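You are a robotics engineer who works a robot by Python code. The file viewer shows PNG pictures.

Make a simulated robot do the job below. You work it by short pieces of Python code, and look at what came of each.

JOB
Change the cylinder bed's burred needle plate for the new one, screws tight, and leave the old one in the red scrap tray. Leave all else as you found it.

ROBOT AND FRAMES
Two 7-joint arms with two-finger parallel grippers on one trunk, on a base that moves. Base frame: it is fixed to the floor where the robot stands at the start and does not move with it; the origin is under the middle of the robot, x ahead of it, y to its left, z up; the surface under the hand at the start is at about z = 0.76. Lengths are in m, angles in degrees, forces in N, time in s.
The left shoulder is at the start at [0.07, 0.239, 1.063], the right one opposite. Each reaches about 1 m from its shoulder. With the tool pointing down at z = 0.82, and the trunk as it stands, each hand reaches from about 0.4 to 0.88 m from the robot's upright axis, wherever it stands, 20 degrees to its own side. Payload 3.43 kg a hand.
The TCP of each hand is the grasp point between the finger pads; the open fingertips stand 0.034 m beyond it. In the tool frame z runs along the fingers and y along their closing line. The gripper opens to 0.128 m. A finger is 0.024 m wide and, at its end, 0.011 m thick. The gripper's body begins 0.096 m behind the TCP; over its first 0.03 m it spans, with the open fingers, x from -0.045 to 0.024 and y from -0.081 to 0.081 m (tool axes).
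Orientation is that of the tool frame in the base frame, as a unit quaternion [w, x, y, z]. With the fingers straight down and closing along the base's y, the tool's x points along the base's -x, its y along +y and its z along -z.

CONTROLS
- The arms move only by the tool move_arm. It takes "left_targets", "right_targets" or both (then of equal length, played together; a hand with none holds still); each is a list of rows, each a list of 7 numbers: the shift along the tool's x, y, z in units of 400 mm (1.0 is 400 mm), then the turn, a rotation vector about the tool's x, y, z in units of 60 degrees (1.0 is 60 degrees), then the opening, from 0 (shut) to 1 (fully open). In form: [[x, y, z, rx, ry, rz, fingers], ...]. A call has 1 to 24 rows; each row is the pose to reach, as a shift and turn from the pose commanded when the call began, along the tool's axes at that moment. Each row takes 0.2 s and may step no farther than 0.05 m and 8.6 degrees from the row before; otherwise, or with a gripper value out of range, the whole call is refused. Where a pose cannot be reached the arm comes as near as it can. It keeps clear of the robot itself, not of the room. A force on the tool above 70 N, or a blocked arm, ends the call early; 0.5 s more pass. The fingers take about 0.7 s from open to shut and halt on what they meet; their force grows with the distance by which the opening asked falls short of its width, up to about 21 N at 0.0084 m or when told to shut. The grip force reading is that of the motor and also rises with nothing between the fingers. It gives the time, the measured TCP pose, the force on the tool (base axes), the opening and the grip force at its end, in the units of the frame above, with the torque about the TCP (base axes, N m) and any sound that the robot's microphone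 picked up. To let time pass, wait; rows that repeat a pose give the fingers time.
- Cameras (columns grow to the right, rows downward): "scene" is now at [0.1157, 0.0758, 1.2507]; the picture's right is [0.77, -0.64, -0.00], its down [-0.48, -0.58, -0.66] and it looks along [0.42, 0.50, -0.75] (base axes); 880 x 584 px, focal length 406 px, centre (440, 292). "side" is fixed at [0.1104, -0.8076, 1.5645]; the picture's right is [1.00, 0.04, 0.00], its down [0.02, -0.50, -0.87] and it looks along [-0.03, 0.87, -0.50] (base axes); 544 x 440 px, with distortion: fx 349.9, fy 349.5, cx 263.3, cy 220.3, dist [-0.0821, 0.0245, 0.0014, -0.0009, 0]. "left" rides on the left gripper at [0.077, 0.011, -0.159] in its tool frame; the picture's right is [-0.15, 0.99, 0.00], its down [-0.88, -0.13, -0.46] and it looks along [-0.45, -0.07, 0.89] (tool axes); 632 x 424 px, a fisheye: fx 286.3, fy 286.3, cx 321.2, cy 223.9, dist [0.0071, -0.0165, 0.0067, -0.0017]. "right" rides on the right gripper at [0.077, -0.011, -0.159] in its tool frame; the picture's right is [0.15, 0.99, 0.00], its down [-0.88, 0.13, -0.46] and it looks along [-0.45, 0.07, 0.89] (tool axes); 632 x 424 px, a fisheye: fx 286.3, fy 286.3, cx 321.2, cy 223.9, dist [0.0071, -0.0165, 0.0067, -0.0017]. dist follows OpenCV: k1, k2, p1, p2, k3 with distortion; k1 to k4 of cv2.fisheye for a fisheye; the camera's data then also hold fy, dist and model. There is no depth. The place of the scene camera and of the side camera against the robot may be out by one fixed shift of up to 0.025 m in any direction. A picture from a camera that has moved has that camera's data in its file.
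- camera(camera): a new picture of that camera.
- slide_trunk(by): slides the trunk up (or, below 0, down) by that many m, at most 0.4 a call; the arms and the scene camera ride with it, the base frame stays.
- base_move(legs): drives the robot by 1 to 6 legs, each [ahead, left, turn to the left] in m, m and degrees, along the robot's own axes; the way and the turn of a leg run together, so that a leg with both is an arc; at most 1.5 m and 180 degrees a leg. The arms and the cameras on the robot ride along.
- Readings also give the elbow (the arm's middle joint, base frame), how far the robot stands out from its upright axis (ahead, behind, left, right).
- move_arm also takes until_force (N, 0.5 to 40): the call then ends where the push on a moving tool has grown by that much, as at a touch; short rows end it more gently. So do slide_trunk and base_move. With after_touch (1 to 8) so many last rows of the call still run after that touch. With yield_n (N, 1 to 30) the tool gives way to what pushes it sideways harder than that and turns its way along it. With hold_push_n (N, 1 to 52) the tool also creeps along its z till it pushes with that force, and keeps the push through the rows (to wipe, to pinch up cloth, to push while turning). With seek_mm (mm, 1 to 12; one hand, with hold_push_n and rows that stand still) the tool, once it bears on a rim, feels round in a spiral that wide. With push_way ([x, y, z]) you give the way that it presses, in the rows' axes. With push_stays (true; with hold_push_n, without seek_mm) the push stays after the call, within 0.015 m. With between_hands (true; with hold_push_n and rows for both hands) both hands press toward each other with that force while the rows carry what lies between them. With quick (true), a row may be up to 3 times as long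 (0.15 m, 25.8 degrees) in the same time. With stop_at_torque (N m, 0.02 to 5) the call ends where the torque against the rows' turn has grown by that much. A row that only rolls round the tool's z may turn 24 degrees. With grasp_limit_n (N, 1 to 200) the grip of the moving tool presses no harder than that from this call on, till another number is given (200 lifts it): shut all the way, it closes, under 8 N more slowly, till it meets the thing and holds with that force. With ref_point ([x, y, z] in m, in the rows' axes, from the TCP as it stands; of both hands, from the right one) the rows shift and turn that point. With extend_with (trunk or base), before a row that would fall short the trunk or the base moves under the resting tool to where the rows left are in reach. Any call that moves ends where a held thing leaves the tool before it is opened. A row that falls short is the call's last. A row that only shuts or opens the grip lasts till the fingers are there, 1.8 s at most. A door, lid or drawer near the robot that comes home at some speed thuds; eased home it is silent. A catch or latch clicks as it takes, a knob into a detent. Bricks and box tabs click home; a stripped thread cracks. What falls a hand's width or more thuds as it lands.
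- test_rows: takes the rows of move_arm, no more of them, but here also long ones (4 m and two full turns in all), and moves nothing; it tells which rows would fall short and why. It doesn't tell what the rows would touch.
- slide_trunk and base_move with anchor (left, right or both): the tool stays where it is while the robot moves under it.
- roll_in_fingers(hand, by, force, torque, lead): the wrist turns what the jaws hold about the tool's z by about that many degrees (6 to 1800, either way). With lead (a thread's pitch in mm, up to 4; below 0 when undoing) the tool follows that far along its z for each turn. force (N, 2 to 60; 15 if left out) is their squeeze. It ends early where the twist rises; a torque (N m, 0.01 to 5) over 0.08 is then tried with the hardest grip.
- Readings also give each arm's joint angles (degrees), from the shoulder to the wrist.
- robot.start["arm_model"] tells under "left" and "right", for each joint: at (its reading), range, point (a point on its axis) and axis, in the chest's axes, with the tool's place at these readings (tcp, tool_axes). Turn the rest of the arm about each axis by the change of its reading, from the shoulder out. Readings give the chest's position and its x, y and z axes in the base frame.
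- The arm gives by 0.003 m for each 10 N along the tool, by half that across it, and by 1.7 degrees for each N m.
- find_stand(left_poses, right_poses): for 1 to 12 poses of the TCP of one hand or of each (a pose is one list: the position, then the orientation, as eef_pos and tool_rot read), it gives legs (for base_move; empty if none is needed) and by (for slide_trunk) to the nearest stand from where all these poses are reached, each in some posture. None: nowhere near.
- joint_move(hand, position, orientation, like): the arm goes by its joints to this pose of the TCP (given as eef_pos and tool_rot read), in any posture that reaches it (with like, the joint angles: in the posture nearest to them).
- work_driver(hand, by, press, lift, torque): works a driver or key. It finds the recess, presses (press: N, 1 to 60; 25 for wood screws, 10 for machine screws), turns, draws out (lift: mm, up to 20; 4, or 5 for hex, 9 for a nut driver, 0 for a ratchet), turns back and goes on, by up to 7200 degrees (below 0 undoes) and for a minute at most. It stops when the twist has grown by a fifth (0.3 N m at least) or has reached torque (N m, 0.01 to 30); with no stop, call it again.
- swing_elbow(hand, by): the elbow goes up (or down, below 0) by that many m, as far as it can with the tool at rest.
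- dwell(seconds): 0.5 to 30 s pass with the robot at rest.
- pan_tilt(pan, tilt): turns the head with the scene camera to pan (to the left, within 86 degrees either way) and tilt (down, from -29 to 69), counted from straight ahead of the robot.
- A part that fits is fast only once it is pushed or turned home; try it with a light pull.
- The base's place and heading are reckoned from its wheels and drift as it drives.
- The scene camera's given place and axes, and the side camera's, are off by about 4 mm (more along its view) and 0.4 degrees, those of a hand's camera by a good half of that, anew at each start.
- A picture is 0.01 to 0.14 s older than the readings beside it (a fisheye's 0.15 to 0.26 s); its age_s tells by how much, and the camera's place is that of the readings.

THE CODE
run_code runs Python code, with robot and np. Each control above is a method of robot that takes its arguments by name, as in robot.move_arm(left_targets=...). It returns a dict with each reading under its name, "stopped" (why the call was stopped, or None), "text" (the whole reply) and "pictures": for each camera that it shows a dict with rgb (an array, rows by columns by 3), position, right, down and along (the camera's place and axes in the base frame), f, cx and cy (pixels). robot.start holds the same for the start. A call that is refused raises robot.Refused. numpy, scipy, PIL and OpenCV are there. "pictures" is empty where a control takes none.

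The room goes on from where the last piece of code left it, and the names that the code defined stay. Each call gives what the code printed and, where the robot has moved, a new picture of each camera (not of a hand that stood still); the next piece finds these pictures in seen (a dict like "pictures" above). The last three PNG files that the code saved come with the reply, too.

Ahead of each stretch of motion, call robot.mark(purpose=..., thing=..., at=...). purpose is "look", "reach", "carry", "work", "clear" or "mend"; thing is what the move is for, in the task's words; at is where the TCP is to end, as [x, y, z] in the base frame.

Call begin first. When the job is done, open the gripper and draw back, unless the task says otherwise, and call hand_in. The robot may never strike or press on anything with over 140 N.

Request:
begin()

```text
The code runs in /workdir/runs/start0.
time: 0.0
left_eef_pos: [0.5053, 0.5365, 1.0198]
left_tool_rot: [-0.001, 0.0, 1.0, -0.001]
left_force: [0.0, 0.1, 0.1]
left_wrist_torque: [0.02, 0.03, -0.03]
left_width: 0.1282
left_grip_force: 0.1
left_joint angles: [105.5, 73.4, -78.5, 97.5, 98.4, -115.3, 26.5]
left_elbow: [0.2181, 0.6377, 1.1084]
right_eef_pos: [0.4414, 0.0268, 1.0798]
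right_tool_rot: [-0.001, 0.001, 1.0, 0.0]
right_force: [0.2, -0.3, 0.0]
right_wrist_torque: [0.0, -0.02, 0.02]
right_width: 0.128
right_grip_force: 0.0
right_joint angles: [101.5, 8.2, -61.2, 105.8, -69.1, 115.1, -74.8]
right_elbow: [0.4878, -0.2716, 1.1664]
trunk travel left (down, up): [-0.543, 0.397]
robot x, y, heading: [-0.0007, -0.0007, 0.2]
stands out: [0.564, 0.299, 0.715, 0.344]
chest position: [0.005, 0.001, 1.0624]
chest axes: [[1.0, 0.0, -0.0036], [0.0, 1.0, -0.0021], [0.0036, 0.0021, 1.0]]
head pan, tilt: [50.2, 48.8]
at 0 s; pictures: scene, right, left, side
```

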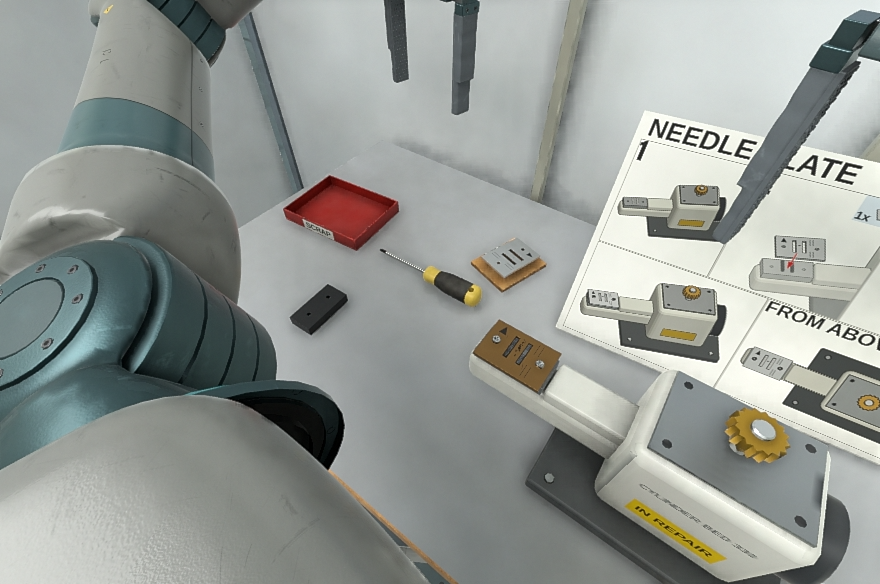

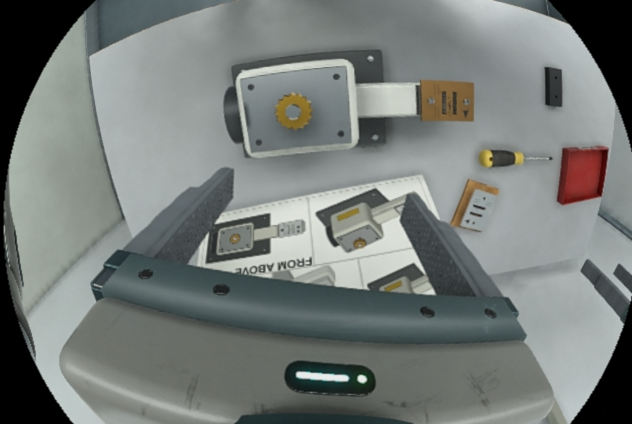

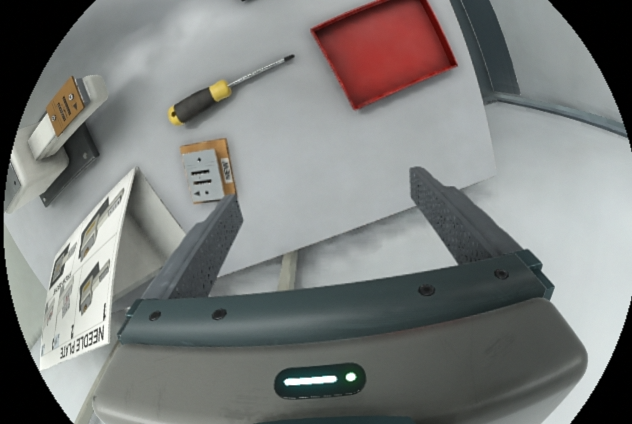

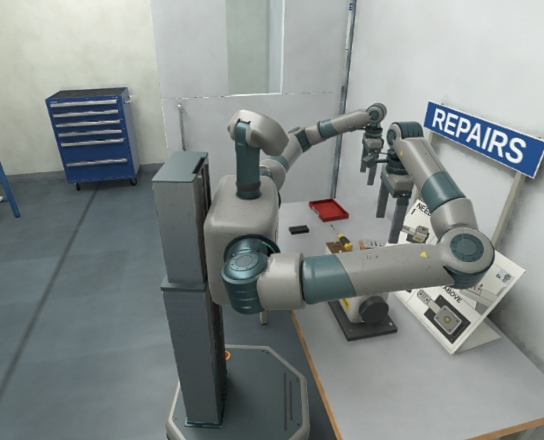

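```python
import os
from PIL import Image
print(os.getcwd(), os.listdir('.'))
print(robot.start.keys())
P=robot.start['pictures']
for k,v in P.items():
    print(k,{a:(b if a!='rgb' else b.shape) for a,b in v.items()})
def crop(p,box,s,name):
    im=Image.fromarray(p['rgb']).crop(box)
    im=im.resize((int(im.width*s),int(im.height*s)),Image.BICUBIC); im.save(name)
crop(P['scene'],(540,90,880,480),3,'a.png')
crop(P['scene'],(270,160,600,420),4,'b.png')
crop(P['right'],(400,40,632,250),5,'c.png')
print(robot.start['arm_model'])
```

```text
/workdir/runs/start0 ['now.json', '.link', '.new', '.mark', '.shown', 'printed.txt', 'pics']
dict_keys(['stopped', 'text', 'time', 'left_eef_pos', 'left_tool_rot', 'left_force', 'left_wrist_torque', 'left_width', 'left_grip_force', 'left_joint angles', 'left_elbow', 'right_eef_pos', 'right_tool_rot', 'right_force', 'right_wrist_torque', 'right_width', 'right_grip_force', 'right_joint angles', 'right_elbow', 'trunk travel left (down, up)', 'robot x, y, heading', 'stands out', 'chest position', 'chest axes', 'head pan, tilt', 'pictures', 'arm_model'])
scene {'position': array([0.1157, 0.0758, 1.2507]), 'right': array([ 0.7679, -0.6405, -0.0015]), 'down': array([-0.484 , -0.5788, -0.6563]), 'along': array([ 0.4195,  0.5047, -0.7545]), 'f': 405.8, 'cx': 440.0, 'cy': 292.0, 'age_s': 0.095, 'rgb': (584, 880, 3)}
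right {'position': array([0.3644, 0.0168, 1.2391]), 'right': array([-0.1464,  0.9892,  0.    ]), 'down': array([0.881 , 0.1303, 0.4548]), 'along': array([ 0.4499,  0.0666, -0.8906]), 'f': 286.3, 'cx': 321.2, 'cy': 223.9, 'fy': 286.3, 'dist': array([ 0.0071, -0.0165,  0.0067, -0.0017]), 'model': 'fisheye', 'age_s': 0.203, 'rgb': (424, 632, 3)}
left {'position': array([0.4275, 0.5473, 1.181 ]), 'right': array([ 0.1464,  0.9892, -0.0018]), 'down': array([ 0.8803, -0.1295,  0.4562]), 'along': array([ 0.4511, -0.0684, -0.8899]), 'f': 286.3, 'cx': 321.2, 'cy': 223.9, 'fy': 286.3, 'dist': array([ 0.0071, -0.0165,  0.0067, -0.0017]), 'model': 'fisheye', 'age_s': 0.246, 'rgb': (424, 632, 3)}
side {'position': array([ 0.1104, -0.8076,  1.5645]), 'right': array([0.9992, 0.0397, 0.    ]), 'down': array([ 0.0199, -0.4999, -0.8659]), 'along': array([-0.0344,  0.8652, -0.5003]), 'f': 349.9, 'cx': 263.3, 'cy': 220.3, 'fy': 349.5, 'dist': array([-0.0821,  0.0245,  0.0014, -0.0009,  0.    ]), 'model': 'radial', 'age_s': 0.087, 'rgb': (440, 544, 3)}
{'left': {'at': [105.49, 73.37, -78.47, 97.53, 98.39, -115.34, 26.48], 'range': [[-66.0, 170.0], [-23.0, 147.0], [-147.0, 147.0], [2.0, 144.0], [-164.0, 164.0], [-115.0, 115.0], [-172.0, 172.0]], 'point': [[0.0661, 0.1611, 0.0009], [0.0661, 0.2372, 0.0011], [0.1015, 0.3604, 0.0113], [0.2119, 0.6385, 0.0497], [0.3113, 0.6247, 0.1006], [0.4958, 0.5321, 0.1995], [0.4962, 0.5323, 0.1445]], 'axis': [[0.0, -1.0, -0.0021], [-0.2706, -0.002, 0.9627], [-0.2755, -0.958, -0.0794], [0.4495, -0.0554, -0.8915], [-0.8063, 0.4045, -0.4317], [-0.446, -0.895, -0.0056], [-0.0061, -0.0032, 1.0]], 'slides': [False, False, False, False, False, False, False], 'tcp': [0.4973, 0.5329, -0.0365], 'tool_axes': [[-1.0, 0.0, -0.0061], [0.0, 1.0, 0.0032], [0.0061, 0.0032, -1.0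]]}, 'right': {'at': [101.53, 8.21, -61.21, 105.79, -69.09, 115.1, -74.8], 'range': [[-66.0, 170.0], [-23.0, 147.0], [-147.0, 147.0], [2.0, 144.0], [-164.0, 164.0], [-115.0, 115.0], [-172.0, 172.0]], 'point': [[0.0661, -0.1655, 0.0003], [0.0661, -0.2416, 0.0001], [0.1907, -0.2601, 0.0259], [0.4821, -0.2747, 0.1025], [0.4869, -0.1776, 0.1591], [0.4319, 0.0222, 0.2564], [0.4322, 0.0223, 0.2014]], 'axis': [[0.0, -1.0, -0.0021], [0.2035, 0.002, -0.9791], [0.969, -0.1433, 0.2011], [-0.2457, -0.4785, 0.843], [-0.2401, 0.8726, 0.4253], [-0.965, -0.2622, -0.0067], [0.0062, 0.003, -1.0]], 'slides': [False, False, False, False, False, False, False], 'tcp': [0.4334, 0.0229, 0.0204], 'tool_axes': [[-1.0, -0.0001, -0.0062], [-0.0001, 1.0, 0.003], [0.0062, 0.003, -1.0]]}}
at 0 s; pictures: a.png, b.png, c.png
```

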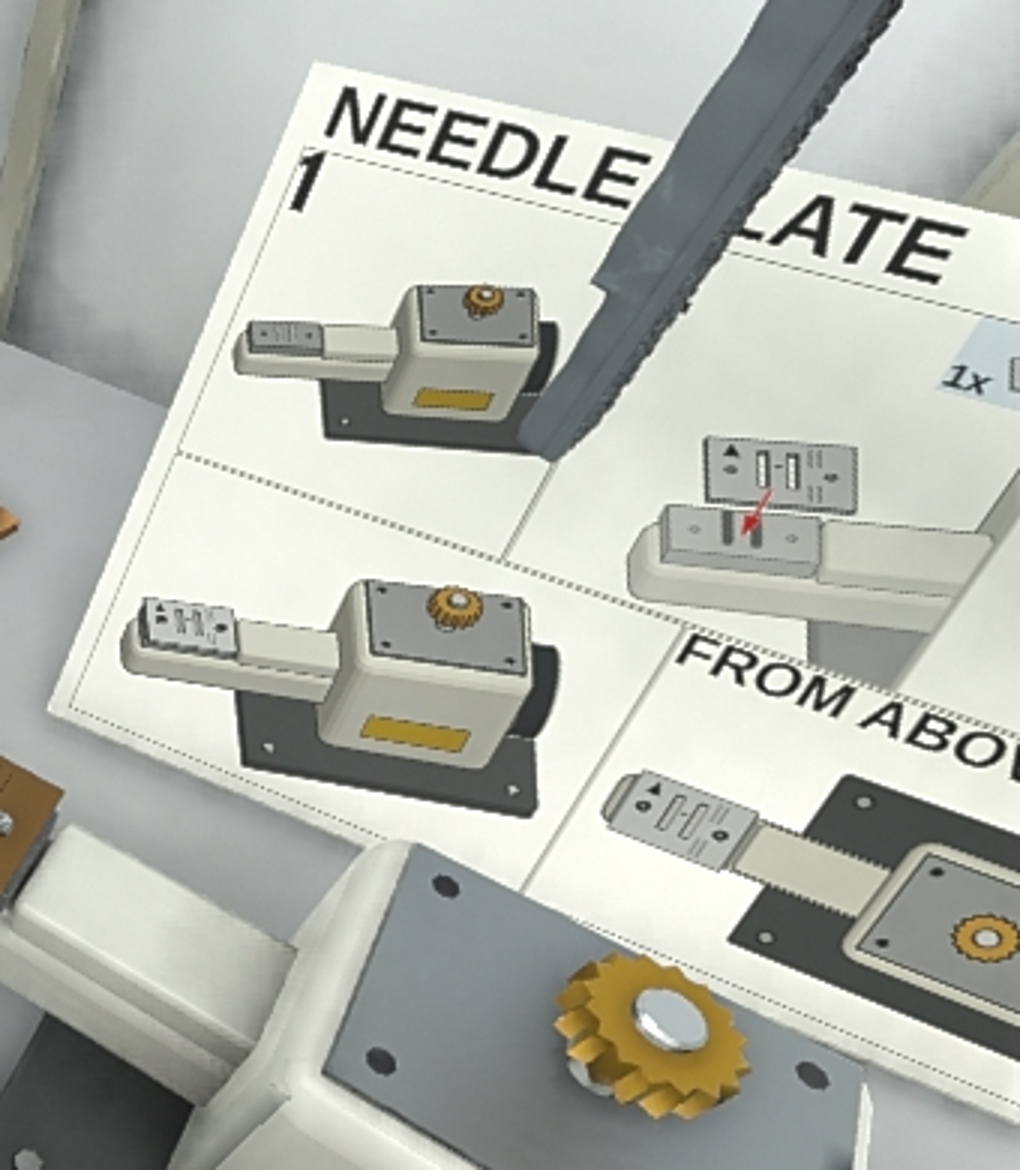

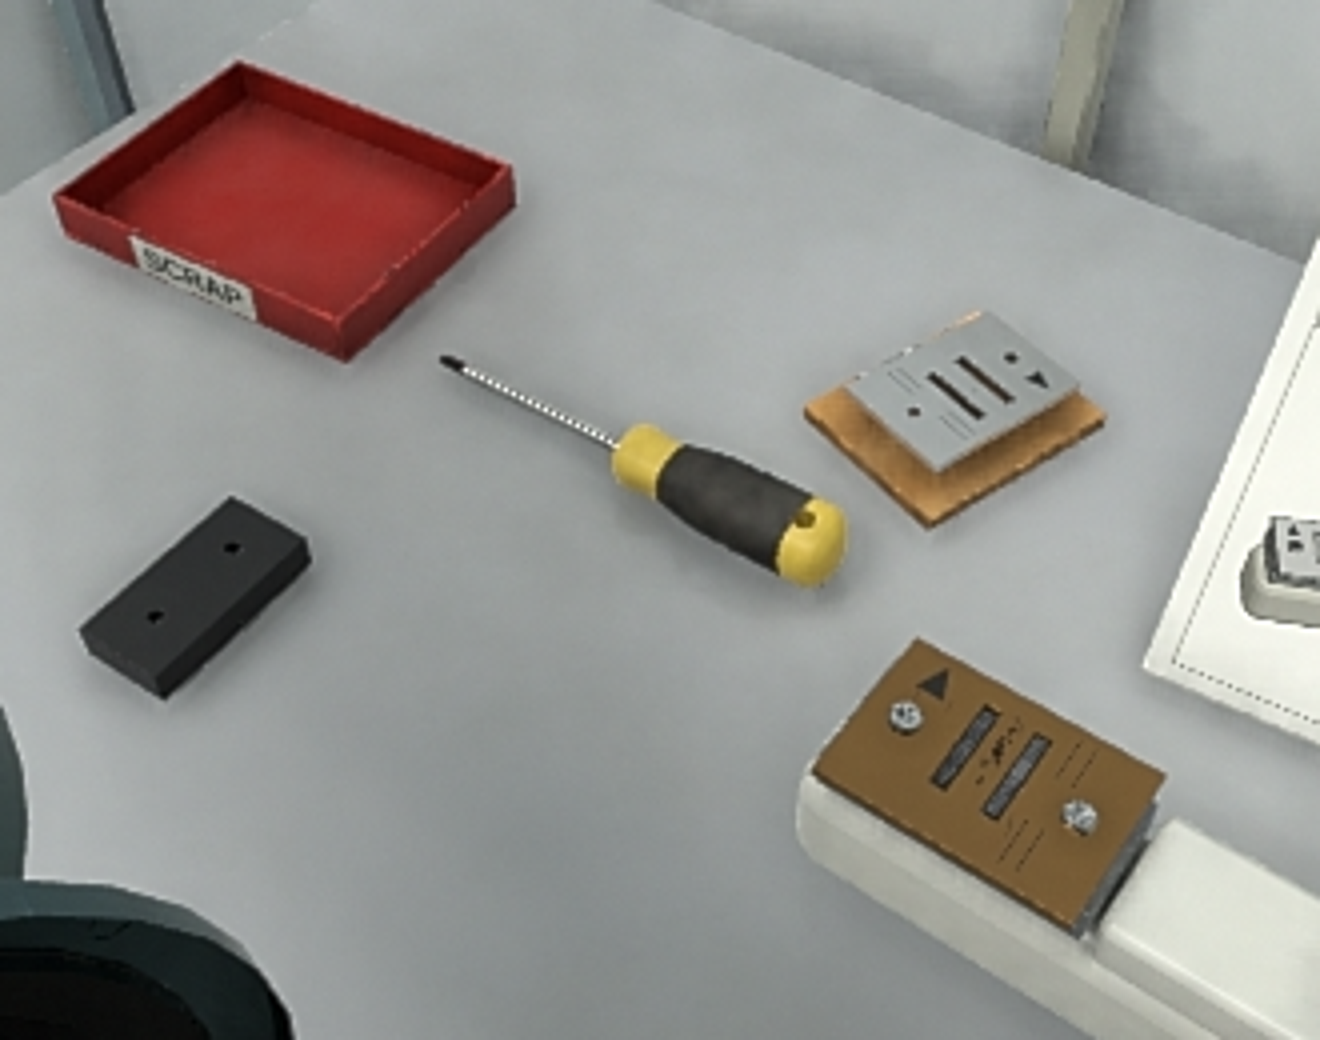

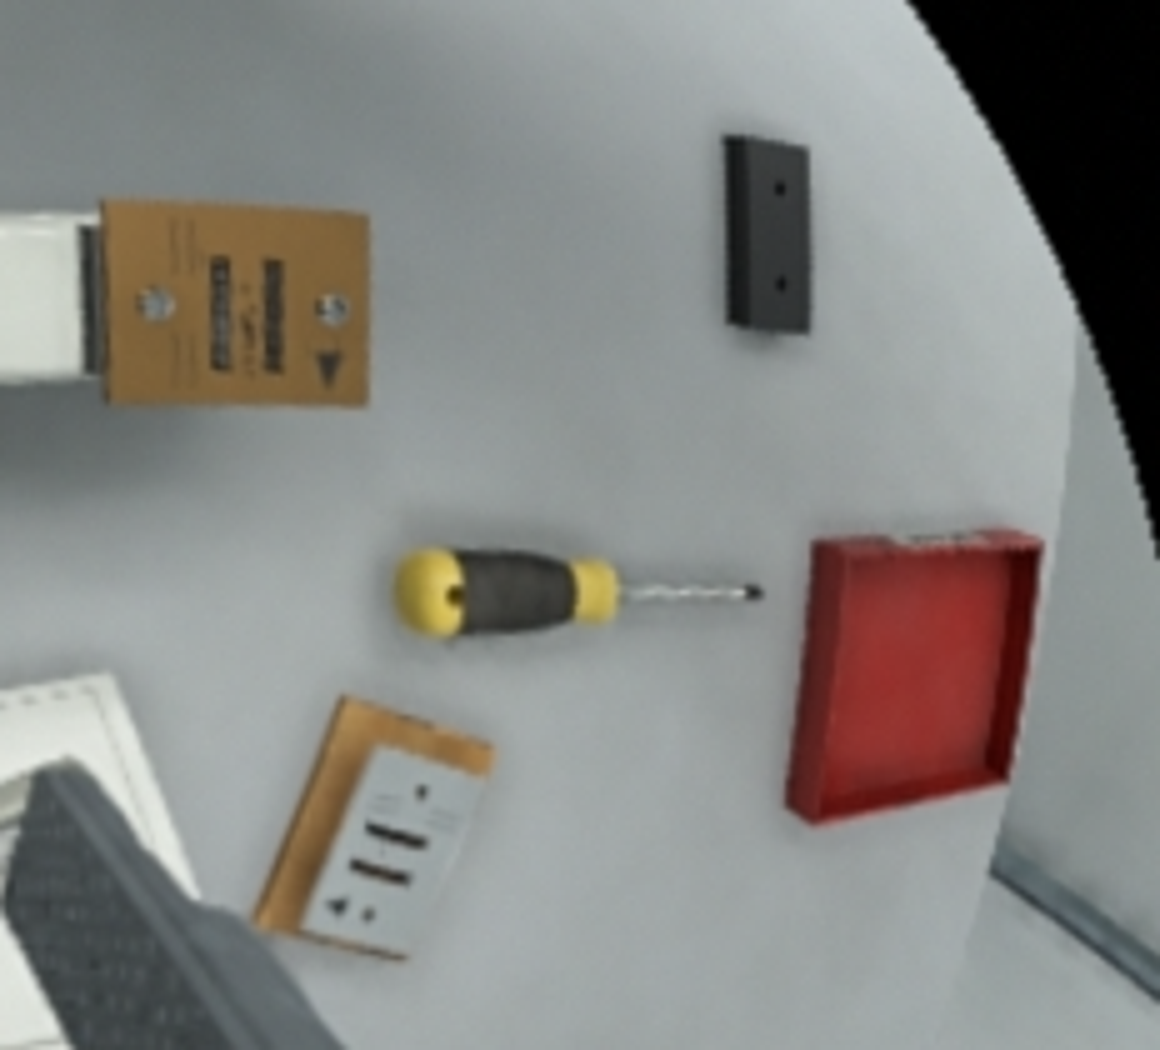

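```python
import cv2
from scipy.spatial.transform import Rotation as Rot
np.set_printoptions(precision=4,suppress=True)
def camR(p): return np.array([p['right'],p['down'],p['along']]).T
def Kof(p): return np.array([[p['f'],0,p['cx']],[0,p.get('fy',p['f']),p['cy']],[0,0,1.]])
def ray(p,uv):
    a=np.array([[uv]],float)
    if p.get('model')=='fisheye': n=cv2.fisheye.undistortPoints(a,Kof(p),np.array(p['dist'],float))[0,0]
    elif p.get('model')=='radial': n=cv2.undistortPoints(a,Kof(p),np.array(p['dist'],float))[0,0]
    else: n=[(uv[0]-p['cx'])/p['f'],(uv[1]-p['cy'])/p['f']]
    d=camR(p)@np.array([n[0],n[1],1.]); return np.array(p['position']),d/np.linalg.norm(d)
def proj(p,X):
    X=np.atleast_2d(X).astype(float); c=(X-p['position'])@camR(p)
    if p.get('model')=='fisheye':
        r=np.hypot(c[:,0],c[:,1]); th=np.arctan2(r,c[:,2]); k=p['dist']
        td=th*(1+k[0]*th**2+k[1]*th**4+k[2]*th**6+k[3]*th**8)
        uv=np.c_[p['f']*td*c[:,0]/r+p['cx'],p['fy']*td*c[:,1]/r+p['cy']]
    elif p.get('model')=='radial': uv=cv2.projectPoints(c,np.zeros(3),np.zeros(3),Kof(p),np.array(p['dist'],float))[0][:,0]
    else: uv=c[:,:2]/c[:,2:]*p['f']+[p['cx'],p['cy']]
    return uv.squeeze()
def onz(p,uv,z):
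    o,d=ray(p,uv); return o+d*(z-o[2])/d[2]
def tri(*obs):
    A=np.zeros((3,3));b=np.zeros(3);rs=[ray(p,uv) for p,uv in obs]
    for o,d in rs:
        M=np.eye(3)-np.outer(d,d);A+=M;b+=M@o
    X=np.linalg.solve(A,b)
    return X,[round(float(np.linalg.norm(np.cross(X-o,d))),4) for o,d in rs]
from PIL import ImageDraw
def crop(p,box,s,name,grid=None,pts=None):
    im=Image.fromarray(p['rgb']).crop(box)
    im=im.resize((int(im.width*s),int(im.height*s)),Image.BICUBIC)
    d=ImageDraw.Draw(im)
    if grid:
        for u in range((box[0]//grid+1)*grid,box[2],grid):
            x=(u-box[0]+.5)*s; d.line([(x,0),(x,10)],fill=(0,0,255)); d.text((x+2,10),str(u),fill=(0,0,255))
        for v in range((box[1]//grid+1)*grid,box[3],grid):
            y=(v-box[1]+.5)*s; d.line([(0,y),(10,y)],fill=(0,0,255)); d.text((12,y-5),str(v),fill=(0,0,255))
    if pts is not None:
        for u,v in np.atleast_2d(pts):
            x=(u-box[0]+.5)*s;y=(v-box[1]+.5)*s
            d.line([(x-5,y),(x+5,y)],fill=(0,255,0));d.line([(x,y-5),(x,y+5)],fill=(0,255,0))
    im.save(name)
crop(P['left'],(20,30,320,230),4,'a.png',20)
crop(P['left'],(20,150,200,380),5,'b.png',20)
crop(P['side'],(280,180,540,370),4,'c.png',20)
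```

```text
at 0 s; pictures: a.png, b.png, c.png
```

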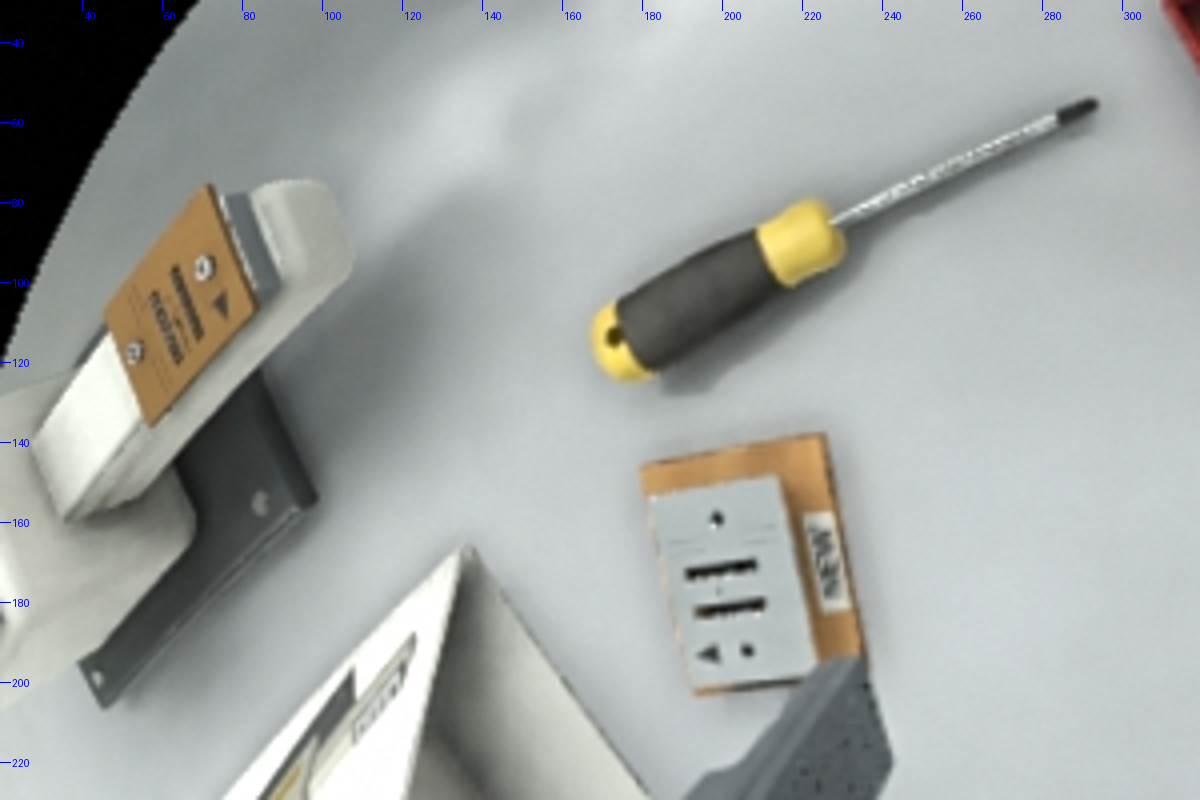

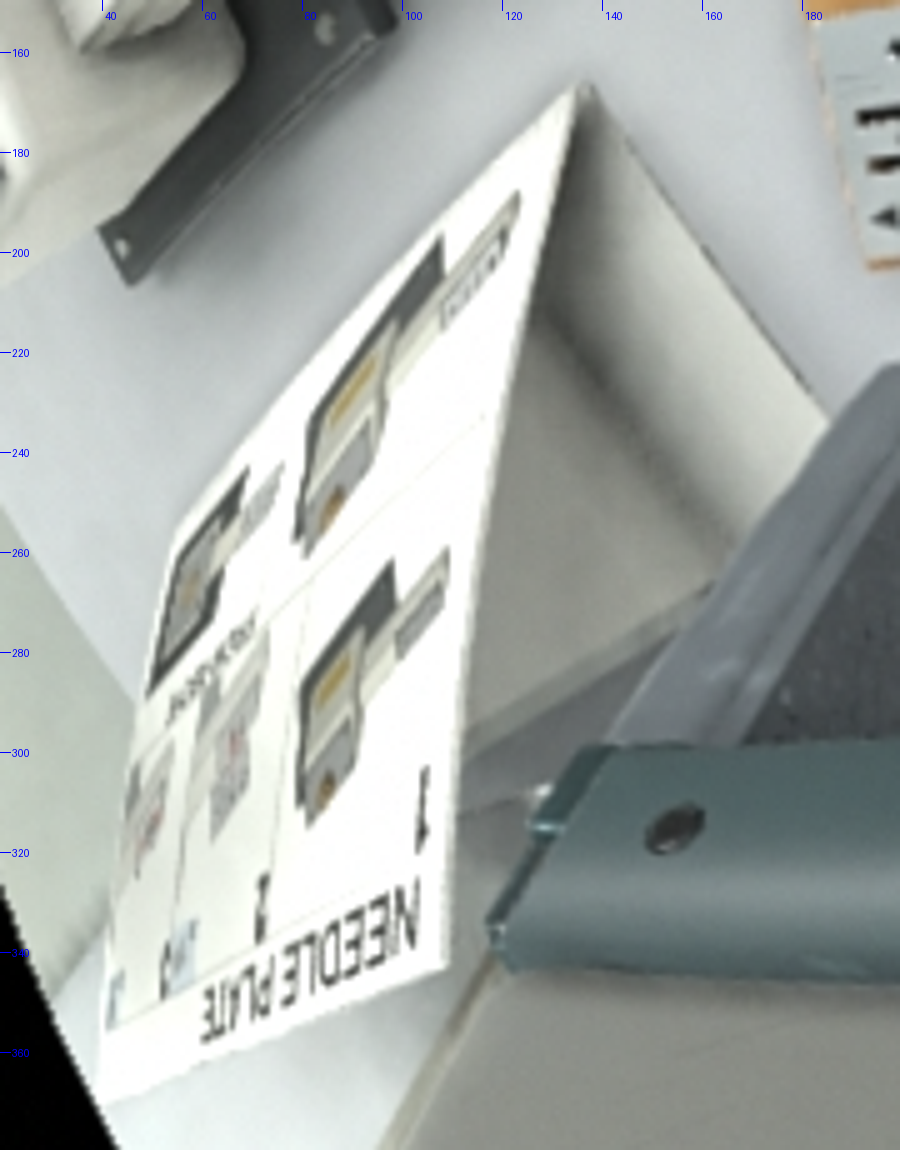

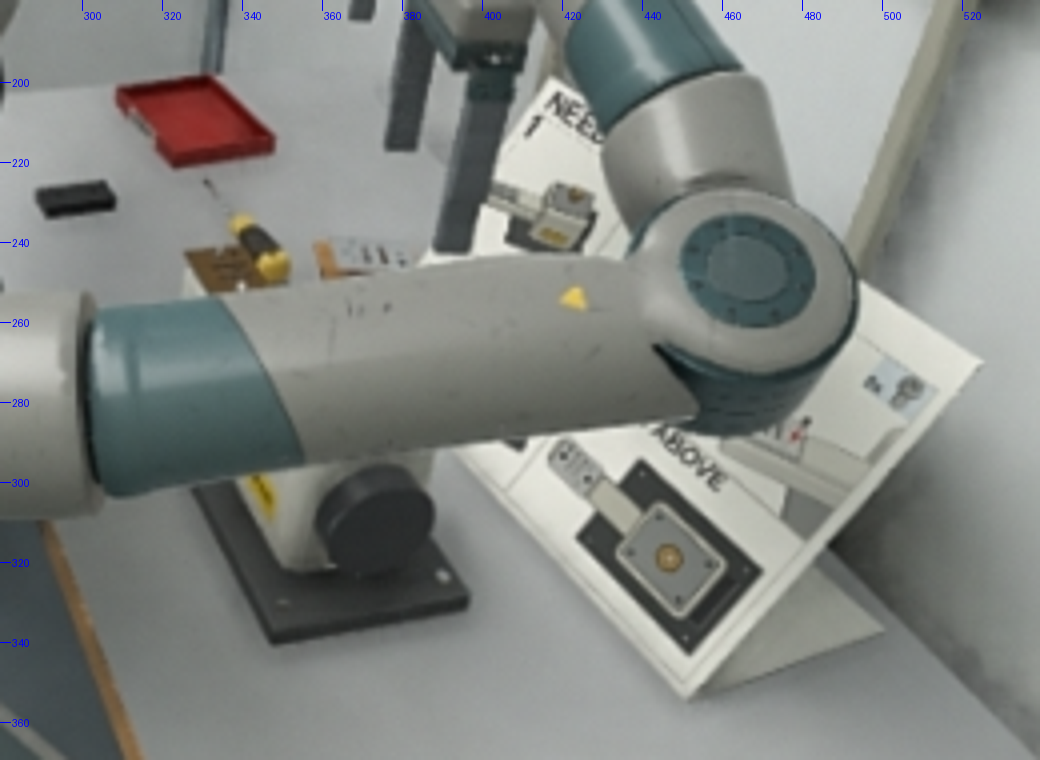

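```python
S,R_,L_=P['scene'],P['right'],P['left']
def s4(x,y): return (270+x/4-.5,160+y/4-.5)
def r5(x,y): return (400+x/5-.5,40+y/5-.5)
def l4(x,y): return (20+x/4-.5,30+y/4-.5)
F={'scrA':(s4(905,716),r5(333,309),l4(205,267)),
'scrB':(s4(1079,816),r5(155,305),l4(135,352)),
'tip':(s4(440,358),r5(764,593),l4(1098,103)),
'hangh':(s4(805,518),r5(455,596),l4(614,336)),
'blk1':(s4(231,548),r5(781,285),None),
'blk2':(s4(155,616),r5(779,187),None),
'newA':(s4(1012,358),r5(369,914),l4(747,650)),
'newB':(s4(914,412),r5(421,792),l4(716,518)),
'old_c1':(s4(918,638),r5(368,406),l4(259,315)),
'old_c2':(s4(1166,775),r5(108,403),l4(152,427)),
'old_c3':(s4(1079,927),r5(102,199),l4(104,312)),
'old_c4':(s4(812,770),r5(369,214),l4(208,184)),
'new_c1':(s4(1081,385),r5(301,927),l4(694,688)),
'new_c2':(s4(938,470),r5(378,745),l4(650,497)),
'new_c3':(s4(843,384),r5(479,780),l4(778,476)),
'board2':(s4(931,520),r5(345,696),l4(641,466)),
'board3':(s4(804,408),r5(494,747),l4(825,433)),
'tray1':(s4(340,319),r5(846,548),None),
'tray2':(s4(513,165),r5(812,824),None),
'tray3':(s4(239,62),r5(1010,781),None),
'tray4':(s4(53,197),r5(1043,540),None),
'cardBL':(s4(1143,665),r5(108,674),l4(467,546)),
}
X={}
for k,v in F.items():
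    obs=[(p,uv) for p,uv in zip((S,R_,L_),v) if uv is not None]
    X[k],e=tri(*obs); print(k,X[k],e, tri(*obs[1:]) if len(obs)==3 else '')
print('cardTL',tri((S,(540+315/3,90+62/3)),(L_,(20+447/5,150+965/5))))
```

```text
scrA [0.3348 0.2206 0.8745] [0.0152, 0.0107, 0.007] (array([0.3377, 0.2102, 0.8722]), [0.0001, 0.0001])
scrB [0.3484 0.1686 0.8742] [0.0152, 0.0106, 0.0071] (array([0.3512, 0.158 , 0.873 ]), [0.0002, 0.0002])
tip [0.3705 0.5222 0.7719] [0.0149, 0.009, 0.0066] (array([0.3745, 0.5165, 0.7667]), [0.0006, 0.0006])
hangh [0.4124 0.3398 0.7968] [0.0151, 0.0108, 0.0061] (array([0.416 , 0.3312, 0.7917]), [0.0003, 0.0003])
blk1 [0.2437 0.5043 0.7544] [0.0093, 0.0093] 
blk2 [0.2036 0.4892 0.7578] [0.0097, 0.0097] 
newA [0.5427 0.3552 0.7889] [0.0147, 0.0111, 0.0052] (array([0.5476, 0.347 , 0.7829]), [0.0001, 0.0001])
newB [0.4894 0.3584 0.7891] [0.015, 0.011, 0.0057] (array([0.4937, 0.3501, 0.7834]), [0.0002, 0.0002])
old_c1 [0.3595 0.2401 0.8705] [0.0146, 0.0097, 0.0079] (array([0.3625, 0.2301, 0.8682]), [0.0016, 0.0016])
old_c2 [0.3781 0.1631 0.8704] [0.0149, 0.0108, 0.0067] (array([0.3807, 0.1524, 0.8687]), [0.0007, 0.0007])
old_c3 [0.3249 0.1486 0.8712] [0.0143, 0.0097, 0.007] (array([0.3274, 0.1388, 0.8703]), [0.0006, 0.0006])
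old_c4 [0.3049 0.2263 0.8712] [0.0149, 0.0097, 0.0074] (array([0.3081, 0.2167, 0.8694]), [0.0001, 0.0001])
new_c1 [0.5537 0.3269 0.7879] [0.0148, 0.0111, 0.0056] (array([0.5586, 0.3182, 0.7823]), [0.0007, 0.0007])
new_c2 [0.4757 0.3322 0.787 ] [0.0143, 0.0102, 0.0057] (array([0.4797, 0.324 , 0.7824]), [0.0001, 0.0001])
new_c3 [0.4794 0.3869 0.7879] [0.0168, 0.0126, 0.0059] (array([0.4842, 0.3781, 0.7805]), [0.0005, 0.0005])
board2 [0.4648 0.3227 0.7713] [0.015, 0.0114, 0.0054] (array([0.4684, 0.3139, 0.7648]), [0.0002, 0.0002])
board3 [0.47   0.4013 0.7698] [0.015, 0.011, 0.0054] (array([0.4741, 0.3939, 0.7628]), [0.0003, 0.0003])
tray1 [0.3415 0.5752 0.7698] [0.01, 0.01] 
tray2 [0.4723 0.6299 0.7598] [0.0089, 0.0089] 
tray3 [0.4129 0.7937 0.7632] [0.007, 0.007] 
tray4 [0.2856 0.7444 0.7664] [0.0076, 0.0076] 
cardBL [0.4765 0.225  0.769 ] [0.0152, 0.0114, 0.0058] (array([0.4801, 0.2151, 0.764 ]), [0.0008, 0.0008])
cardTL (array([0.611 , 0.2873, 1.0309]), [0.0034, 0.0034])
at 0 s; pictures: none, as the robot has not moved
```

```python
from scipy.optimize import least_squares
def shifted(p,d,r=np.zeros(3)):
    q=dict(p); q['position']=p['position']+d
    M=Rot.from_rotvec(r).as_matrix()
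    for k in('right','down','along'): q[k]=M@p[k]
    return q
keys=[k for k,v in F.items() if v[2] is not None]
def res(x):
    Sx=shifted(S,x[:3],x[3:6]); Rx=shifted(R_,x[6:9],x[9:12]); Lx=shifted(L_,x[12:15],x[15:18]); out=[]
    for k,v in F.items():
        obs=[(p,uv) for p,uv in zip((Sx,Rx,Lx),v) if uv is not None]
        Xk,_=tri(*obs)
        for p,uv in obs: out+=list((proj(p,Xk)-uv)/0.5)
    out+=list(x[:3]/0.02)+list(x[3:6]/0.005)+list(x[6:9]/0.002)+list(x[9:12]/0.003)+list(x[12:15]/0.002)+list(x[15:18]/0.003)
    return np.array(out)
sol=least_squares(res,np.zeros(18),loss='soft_l1'); x=sol.x; print(x.reshape(6,3),np.abs(sol.fun).mean())
Sx=shifted(S,x[:3],x[3:6]); Rx=shifted(R_,x[6:9],x[9:12]); Lx=shifted(L_,x[12:15],x[15:18])
SC=x[:6].copy()
for k,v in F.items():
    obs=[(p,uv) for p,uv in zip((Sx,Rx,Lx),v) if uv is not None]
    X[k],e=tri(*obs); print(k,X[k],e)
crop(S,(370,235,500,320),9,'a.png',10)
crop(S,(460,310,580,410),10,'b.png',10)
crop(L_,(160,40,310,140),8,'c.png',10)
```

```text
[[ 0.0114 -0.0221 -0.0027]
 [-0.0013  0.005   0.0012]
 [-0.      0.0002  0.0007]
 [ 0.0005 -0.0004  0.0021]
 [-0.0001 -0.     -0.0007]
 [ 0.0007 -0.0011 -0.0037]] 0.4077449091112693
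scrA [0.3371 0.2114 0.8718] [0.0003, 0.0004, 0.0003]
scrB [0.3503 0.1591 0.8721] [0.0006, 0.0004, 0.0003]
tip [0.3741 0.5173 0.7665] [0.0005, 0.0005, 0.0002]
hangh [0.4156 0.3321 0.7921] [0.0002, 0.0002, 0.0003]
blk1 [0.2484 0.4714 0.7759] [0.0001, 0.0001]
blk2 [0.2101 0.4581 0.778 ] [0.0004, 0.0004]
newA [0.5469 0.3475 0.7837] [0.0002, 0.0002, 0.0001]
newB [0.4931 0.3508 0.7841] [0.0001, 0.0002, 0.0001]
old_c1 [0.3619 0.2309 0.8676] [0.0003, 0.0014, 0.0014]
old_c2 [0.38   0.1535 0.8683] [0.0003, 0.0003, 0.0003]
old_c3 [0.3266 0.1392 0.8693] [0.0006, 0.0005, 0.0002]
old_c4 [0.3072 0.2174 0.8684] [0.0005, 0.0005, 0.0001]
new_c1 [0.5578 0.3189 0.7829] [0.0004, 0.0004, 0.0007]
new_c2 [0.4792 0.3243 0.7822] [0.0009, 0.0009, 0.0002]
new_c3 [0.4833 0.3798 0.7826] [0.0018, 0.0017, 0.0004]
board2 [0.4682 0.3149 0.7664] [0.001, 0.0009, 0.0005]
board3 [0.4738 0.3945 0.7644] [0.0008, 0.0004, 0.0006]
tray1 [0.341  0.5363 0.7929] [0.0011, 0.0011]
tray2 [0.463  0.5837 0.787 ] [0.0, 0.0]
tray3 [0.4075 0.7406 0.7883] [0.001, 0.001]
tray4 [0.2879 0.6992 0.7879] [0.0004, 0.0004]
cardBL [0.4795 0.2163 0.7647] [0.0005, 0.0006, 0.0004]
at 0 s; pictures: a.png, b.png, c.png
```

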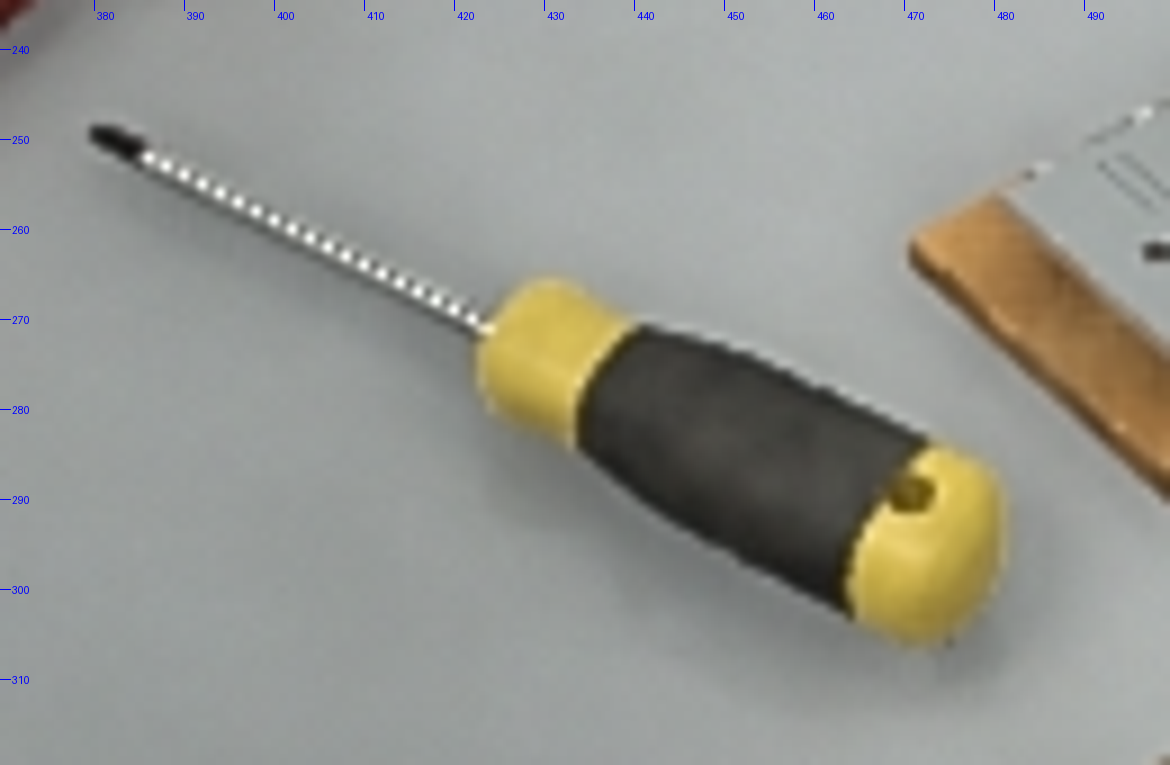

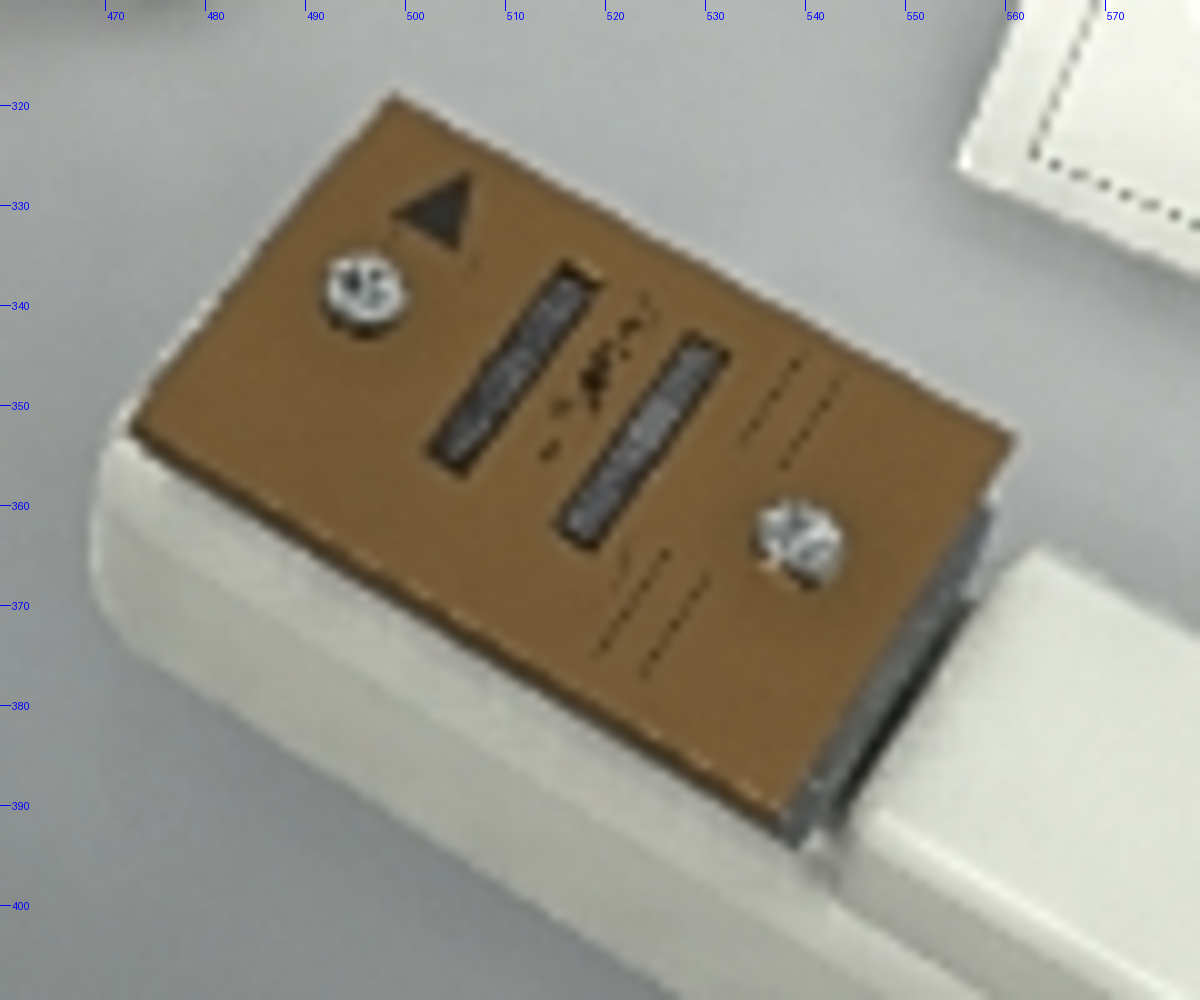

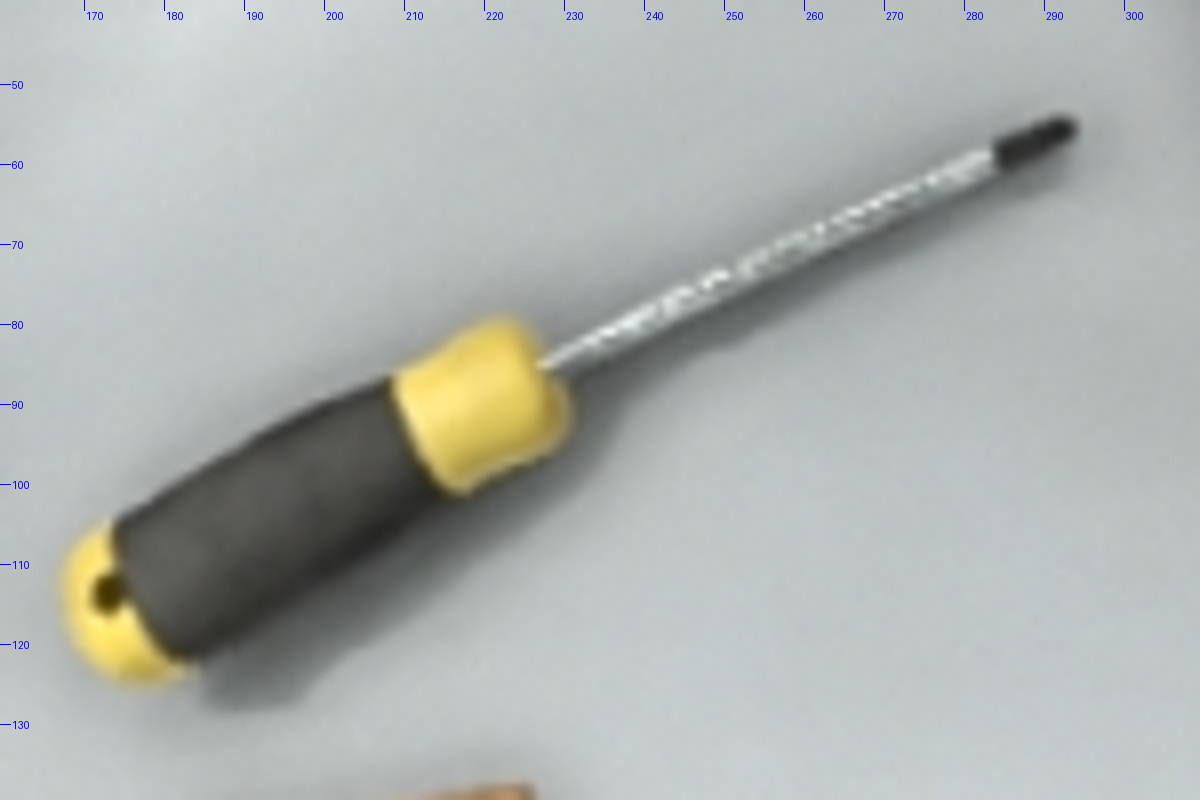

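```python
AM=robot.start['arm_model']
def q2R(q): return Rot.from_quat([q[1],q[2],q[3],q[0]]).as_matrix()
def R2q(M):
    q=Rot.from_matrix(M).as_quat(); return [q[3],q[0],q[1],q[2]]
def Rz(a): return Rot.from_euler('z',a,degrees=True).as_matrix()
D0=np.array([[-1,0,0],[0,1,0],[0,0,-1.]])
def down(yaw): return Rz(yaw)@D0
def fk(hand,q,chest):
    m=AM[hand]; T=np.eye(4); pts=[]
    for i in range(7):
        p=np.array(m['point'][i]); a=np.array(m['axis'][i]); a=a/np.linalg.norm(a)
        pts.append(T[:3,:3]@p+T[:3,3]+chest)
        M=Rot.from_rotvec(a*np.radians(q[i]-m['at'][i])).as_matrix()
        Ti=np.eye(4);Ti[:3,:3]=M;Ti[:3,3]=p-M@p; T=T@Ti
    return T[:3,:3]@np.array(m['tcp'])+T[:3,3]+chest, T[:3,:3]@np.array(m['tool_axes']).T, np.array(pts)
def ik(hand,pos,M,chest,q0=None):
    m=AM[hand]; rg=np.array(m['range']); q0=np.array(m['at'] if q0 is None else q0,float); q0=np.clip(q0,rg[:,0]+.5,rg[:,1]-.5)
    def f(q):
        p,Mq,_=fk(hand,q,chest)
        mar=np.maximum(0,15-np.minimum(q-rg[:,0],rg[:,1]-q))
        return np.r_[(p-pos)*1000,Rot.from_matrix(Mq@M.T).as_rotvec()*300,(q-q0)*0.005,mar*0.05]
    s=least_squares(f,q0,bounds=(rg[:,0],rg[:,1])); return s.x,np.linalg.norm(s.fun[:6]),fk(hand,s.x,chest)[2][3]
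ch0=np.array(robot.start['chest position'])
ax=X['scrA']-X['scrB']; print('machine yaw',np.degrees(np.arctan2(ax[1],ax[0]))-90, np.linalg.norm(ax))
ax=X['newA']-X['newB']; print('new yaw',np.degrees(np.arctan2(ax[1],ax[0]))-90, np.linalg.norm(ax))
LP={'scrA':([.337,.211,.904],14),'scrB':([.350,.159,.904],14),'overB':([.350,.159,.97],14),'blk1':([.248,.471,.812],14),'blk2':([.21,.458,.812],14),'overblk2':([.21,.458,.93],14),
'drv':([.40,.40,.80],-77),'old':([.343,.185,.897],-76),'new':([.52,.35,.812],-184),'old2':([.343,.185,.897],104),'new2':([.52,.35,.812],-4),'tray':([.375,.64,.80],20)}
RP={'dA':([.337,.211,1.05],0),'dB':([.35,.159,1.05],0),'dA+':([.337,.211,1.10],60),'dB-':([.35,.159,1.05],-60)}
for dz in(0,.1,.2,.3):
    print('dz',dz)
    for h,PP in(('left',LP),('right',RP)):
        for k,(p,y) in PP.items():
            q,e,el=ik(h,np.array(p),down(y),ch0+[0,0,dz]); print(' ',h,k,np.round(q),round(e,1),np.round(el,2))
print(robot.find_stand(left_poses=[list(p)+R2q(down(y)) for p,y in LP.values()],right_poses=[list(p)+R2q(down(y)) for p,y in RP.values()]))
```

```text
machine yaw 14.19005427181753 0.05396877464644285
new yaw -93.53582067432356 0.05386401617758827
dz 0
  left scrA [ 122.   48. -111.  144.  109.  -76.  103.] 26.4 [0.34 0.54 1.22]
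  left scrB [ 115.   40. -101.  144.  106.  -78.  115.] 8.9 [0.39 0.49 1.21]
  left overB [113.  41. -85. 142. 116. -88. 115.] 0.0 [0.39 0.5  1.2 ]
  left blk1 [ 122.  111. -117.  144.   88. -102.   49.] 14.3 [-0.03  0.65  0.98]
  left blk2 [ 123.  117. -114.  144.   91. -105.   45.] 39.7 [-0.06  0.63  0.96]
  left overblk2 [ 106.  109.  -76.  144.  114. -110.   54.] 25.5 [-0.04  0.65  1.04]
  left drv [ 86.  80. -91. 134.  86. -87. -23.] 0.0 [0.18 0.65 1.06]
  left old [ 118.   44. -107.  144.  107.  -76.   19.] 20.2 [0.37 0.51 1.21]
  left new [ 120.   51. -147.   90.  134.  -62.  172.] 154.1 [0.33 0.56 1.18]
  left old2 [ 151.   25. -147.  143.  125.  -41.  172.] 35.6 [0.29 0.4  1.4 ]
  left new2 [ 85.  63. -86. 117.  88. -91.  50.] 0.0 [0.3  0.6  1.05]
  left tray [ 93.  99. -98. 109.  88. -86.  30.] 0.0 [0.04 0.67 1.06]
  right dA [121. -13. -81.  95. -60.  89. -71.] 0.0 [ 0.42 -0.12  1.28]
  right dB [109.  -8. -72. 102. -67. 100. -65.] 0.0 [ 0.46 -0.15  1.21]
  right dA+ [ 123.  -13.  -77.   90.  -58.   94. -133.] 0.0 [ 0.41 -0.12  1.29]
  right dB- [111.  -8. -73. 102. -66.  99.  -5.] 0.0 [ 0.46 -0.15  1.22]
dz 0.1
  left scrA [ 119.   40. -132.  144.   90.  -60.  108.] 33.6 [0.38 0.5  1.31]
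  left scrB [ 115.   32. -125.  144.   88.  -60.  119.] 15.8 [0.42 0.44 1.31]
  left overB [ 114.   38. -109.  144.  101.  -73.  115.] 14.2 [0.4  0.48 1.3 ]
  left blk1 [  90.  105. -117.  143.   68.  -75.   55.] 0.0 [-0.01  0.66  1.15]
  left blk2 [  98.  112. -124.  144.   69.  -77.   49.] 21.4 [-0.06  0.65  1.13]
  left overblk2 [ 121.  116. -110.  144.   95. -106.   46.] 40.1 [-0.06  0.64  1.07]
  left drv [ 77.  77. -99. 131.  73. -75. -21.] 0.0 [0.19 0.65 1.13]
  left old [ 118.   34. -132.  144.   87.  -56.   25.] 25.4 [0.41 0.46 1.32]
  left new [ 108.   50. -147.   89.  133.  -50.  172.] 142.4 [0.35 0.56 1.23]
  left old2 [ 131.   31. -147.  137.  111.  -42.  172.] 79.4 [0.37 0.45 1.39]
  left new2 [ 75.  61. -89. 114.  78. -82.  50.] 0.0 [0.3 0.6 1.1]
  left tray [  85.   96. -106.  106.   85.  -70.   31.] 0.0 [0.06 0.67 1.16]
  right dA [108. -14. -85. 102. -72.  87. -64.] 0.0 [ 0.46 -0.11  1.3 ]
  right dB [ 98.  -9. -77. 109. -79.  99. -61.] 0.0 [ 0.49 -0.15  1.23]
  right dA+ [ 113.  -14.  -82.   99.  -67.   89. -126.] 0.0 [ 0.45 -0.11  1.33]
  right dB- [ 99.  -8. -78. 109. -77.  97.  -1.] 0.0 [ 0.48 -0.15  1.24]
dz 0.2
  left scrA [ 100.   40. -134.  144.   65.  -62.  121.] 13.4 [0.41 0.5  1.31]
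  left scrB [  60.   41.  -83.  143.   66. -100.  113.] 0.0 [0.37 0.49 1.1 ]
  left overB [ 114.   28. -132.  144.   79.  -55.  124.] 12.2 [0.44 0.42 1.4 ]
  left blk1 [  73.   94. -122.  135.   52.  -57.   66.] 0.0 [0.06 0.67 1.25]
  left blk2 [  77.   97. -131.  139.   45.  -57.   69.] 0.0 [0.04 0.67 1.25]
  left overblk2 [ 114.  117. -129.  144.   73.  -89.   45.] 26.7 [-0.08  0.63  1.17]
  left drv [  67.   72. -104.  123.   63.  -65.  -19.] 0.0 [0.22 0.64 1.19]
  left old [  93.   39. -125.  144.   64.  -69.   33.] 3.9 [0.42 0.49 1.27]
  left new [  96.   47. -147.   85.  134.  -39.  172.] 125.0 [0.38 0.54 1.27]
  left old2 [  23.   40.  -41.  143.   55. -115.  172.] 43.1 [0.23 0.5  0.96]
  left new2 [ 65.  58. -91. 108.  70. -73.  49.] 0.0 [0.3  0.58 1.16]
  left tray [  72.   89. -110.   99.   83.  -53.   32.] 0.0 [0.11 0.67 1.24]
  right dA [ 92. -15. -88. 105. -88.  91. -60.] 0.0 [ 0.48 -0.1   1.28]
  right dB [ 86.  -9. -83. 112. -91.  99. -60.] 0.0 [ 0.49 -0.15  1.24]
  right dA+ [ 100.  -15.  -86.  104.  -80.   89. -121.] 0.0 [ 0.47 -0.1   1.33]
  right dB- [ 85.  -9. -83. 112. -91.  99.   0.] 0.0 [ 0.49 -0.14  1.23]
dz 0.3
  left scrA [ 48.  50. -87. 138.  50. -90. 101.] 0.0 [0.29 0.55 1.16]
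  left scrB [ 48.  41. -86. 134.  51. -94. 104.] 0.0 [0.33 0.5  1.14]
  left overB [ 55.  41. -84. 141.  60. -98. 110.] 0.0 [0.36 0.5  1.17]
  left blk1 [  49.   83. -112.  123.   40.  -46.   77.] 0.0 [0.13 0.66 1.3 ]
  left blk2 [  46.   84. -114.  127.   32.  -46.   84.] 0.0 [0.12 0.66 1.3 ]
  left overblk2 [  83.  101. -132.  141.   49.  -61.   65.] 0.0 [0.01 0.66 1.35]
  left drv [  58.   65. -107.  111.   55.  -55.  -17.] 0.0 [0.24 0.61 1.25]
  left old [  59.   45. -102.  135.   51.  -83.   19.] 0.0 [0.35 0.52 1.19]
  left new [  84.   41. -147.   77.  137.  -30.  172.] 102.9 [0.4  0.51 1.3 ]
  left old2 [  15.   34.  -46.  135.   38. -115.  168.] 0.0 [0.19 0.46 1.01]
  left new2 [ 56.  53. -92.  97.  65. -65.  46.] 0.0 [0.31 0.56 1.21]
  left tray [  56.   79. -106.   88.   84.  -40.   32.] 0.0 [0.16 0.65 1.29]
  right dA [  74.  -15.  -91.  104. -104.   97.  -63.] 0.0 [ 0.46 -0.1   1.25]
  right dB [  75.   -7.  -90.  111. -103.   97.  -62.] 0.0 [ 0.48 -0.15  1.25]
  right dA+ [  83.  -15.  -90.  105.  -95.   94. -121.] 0.0 [ 0.47 -0.1   1.32]
  right dB- [  72.   -7.  -88.  111. -105.  100.   -3.] 0.0 [ 0.47 -0.15  1.24]
{'stopped': None, 'text': 'legs: []\nby: 0.3', 'legs': [], 'by': 0.3, 'pictures': {}}
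at 0 s; pictures: scene, side
```

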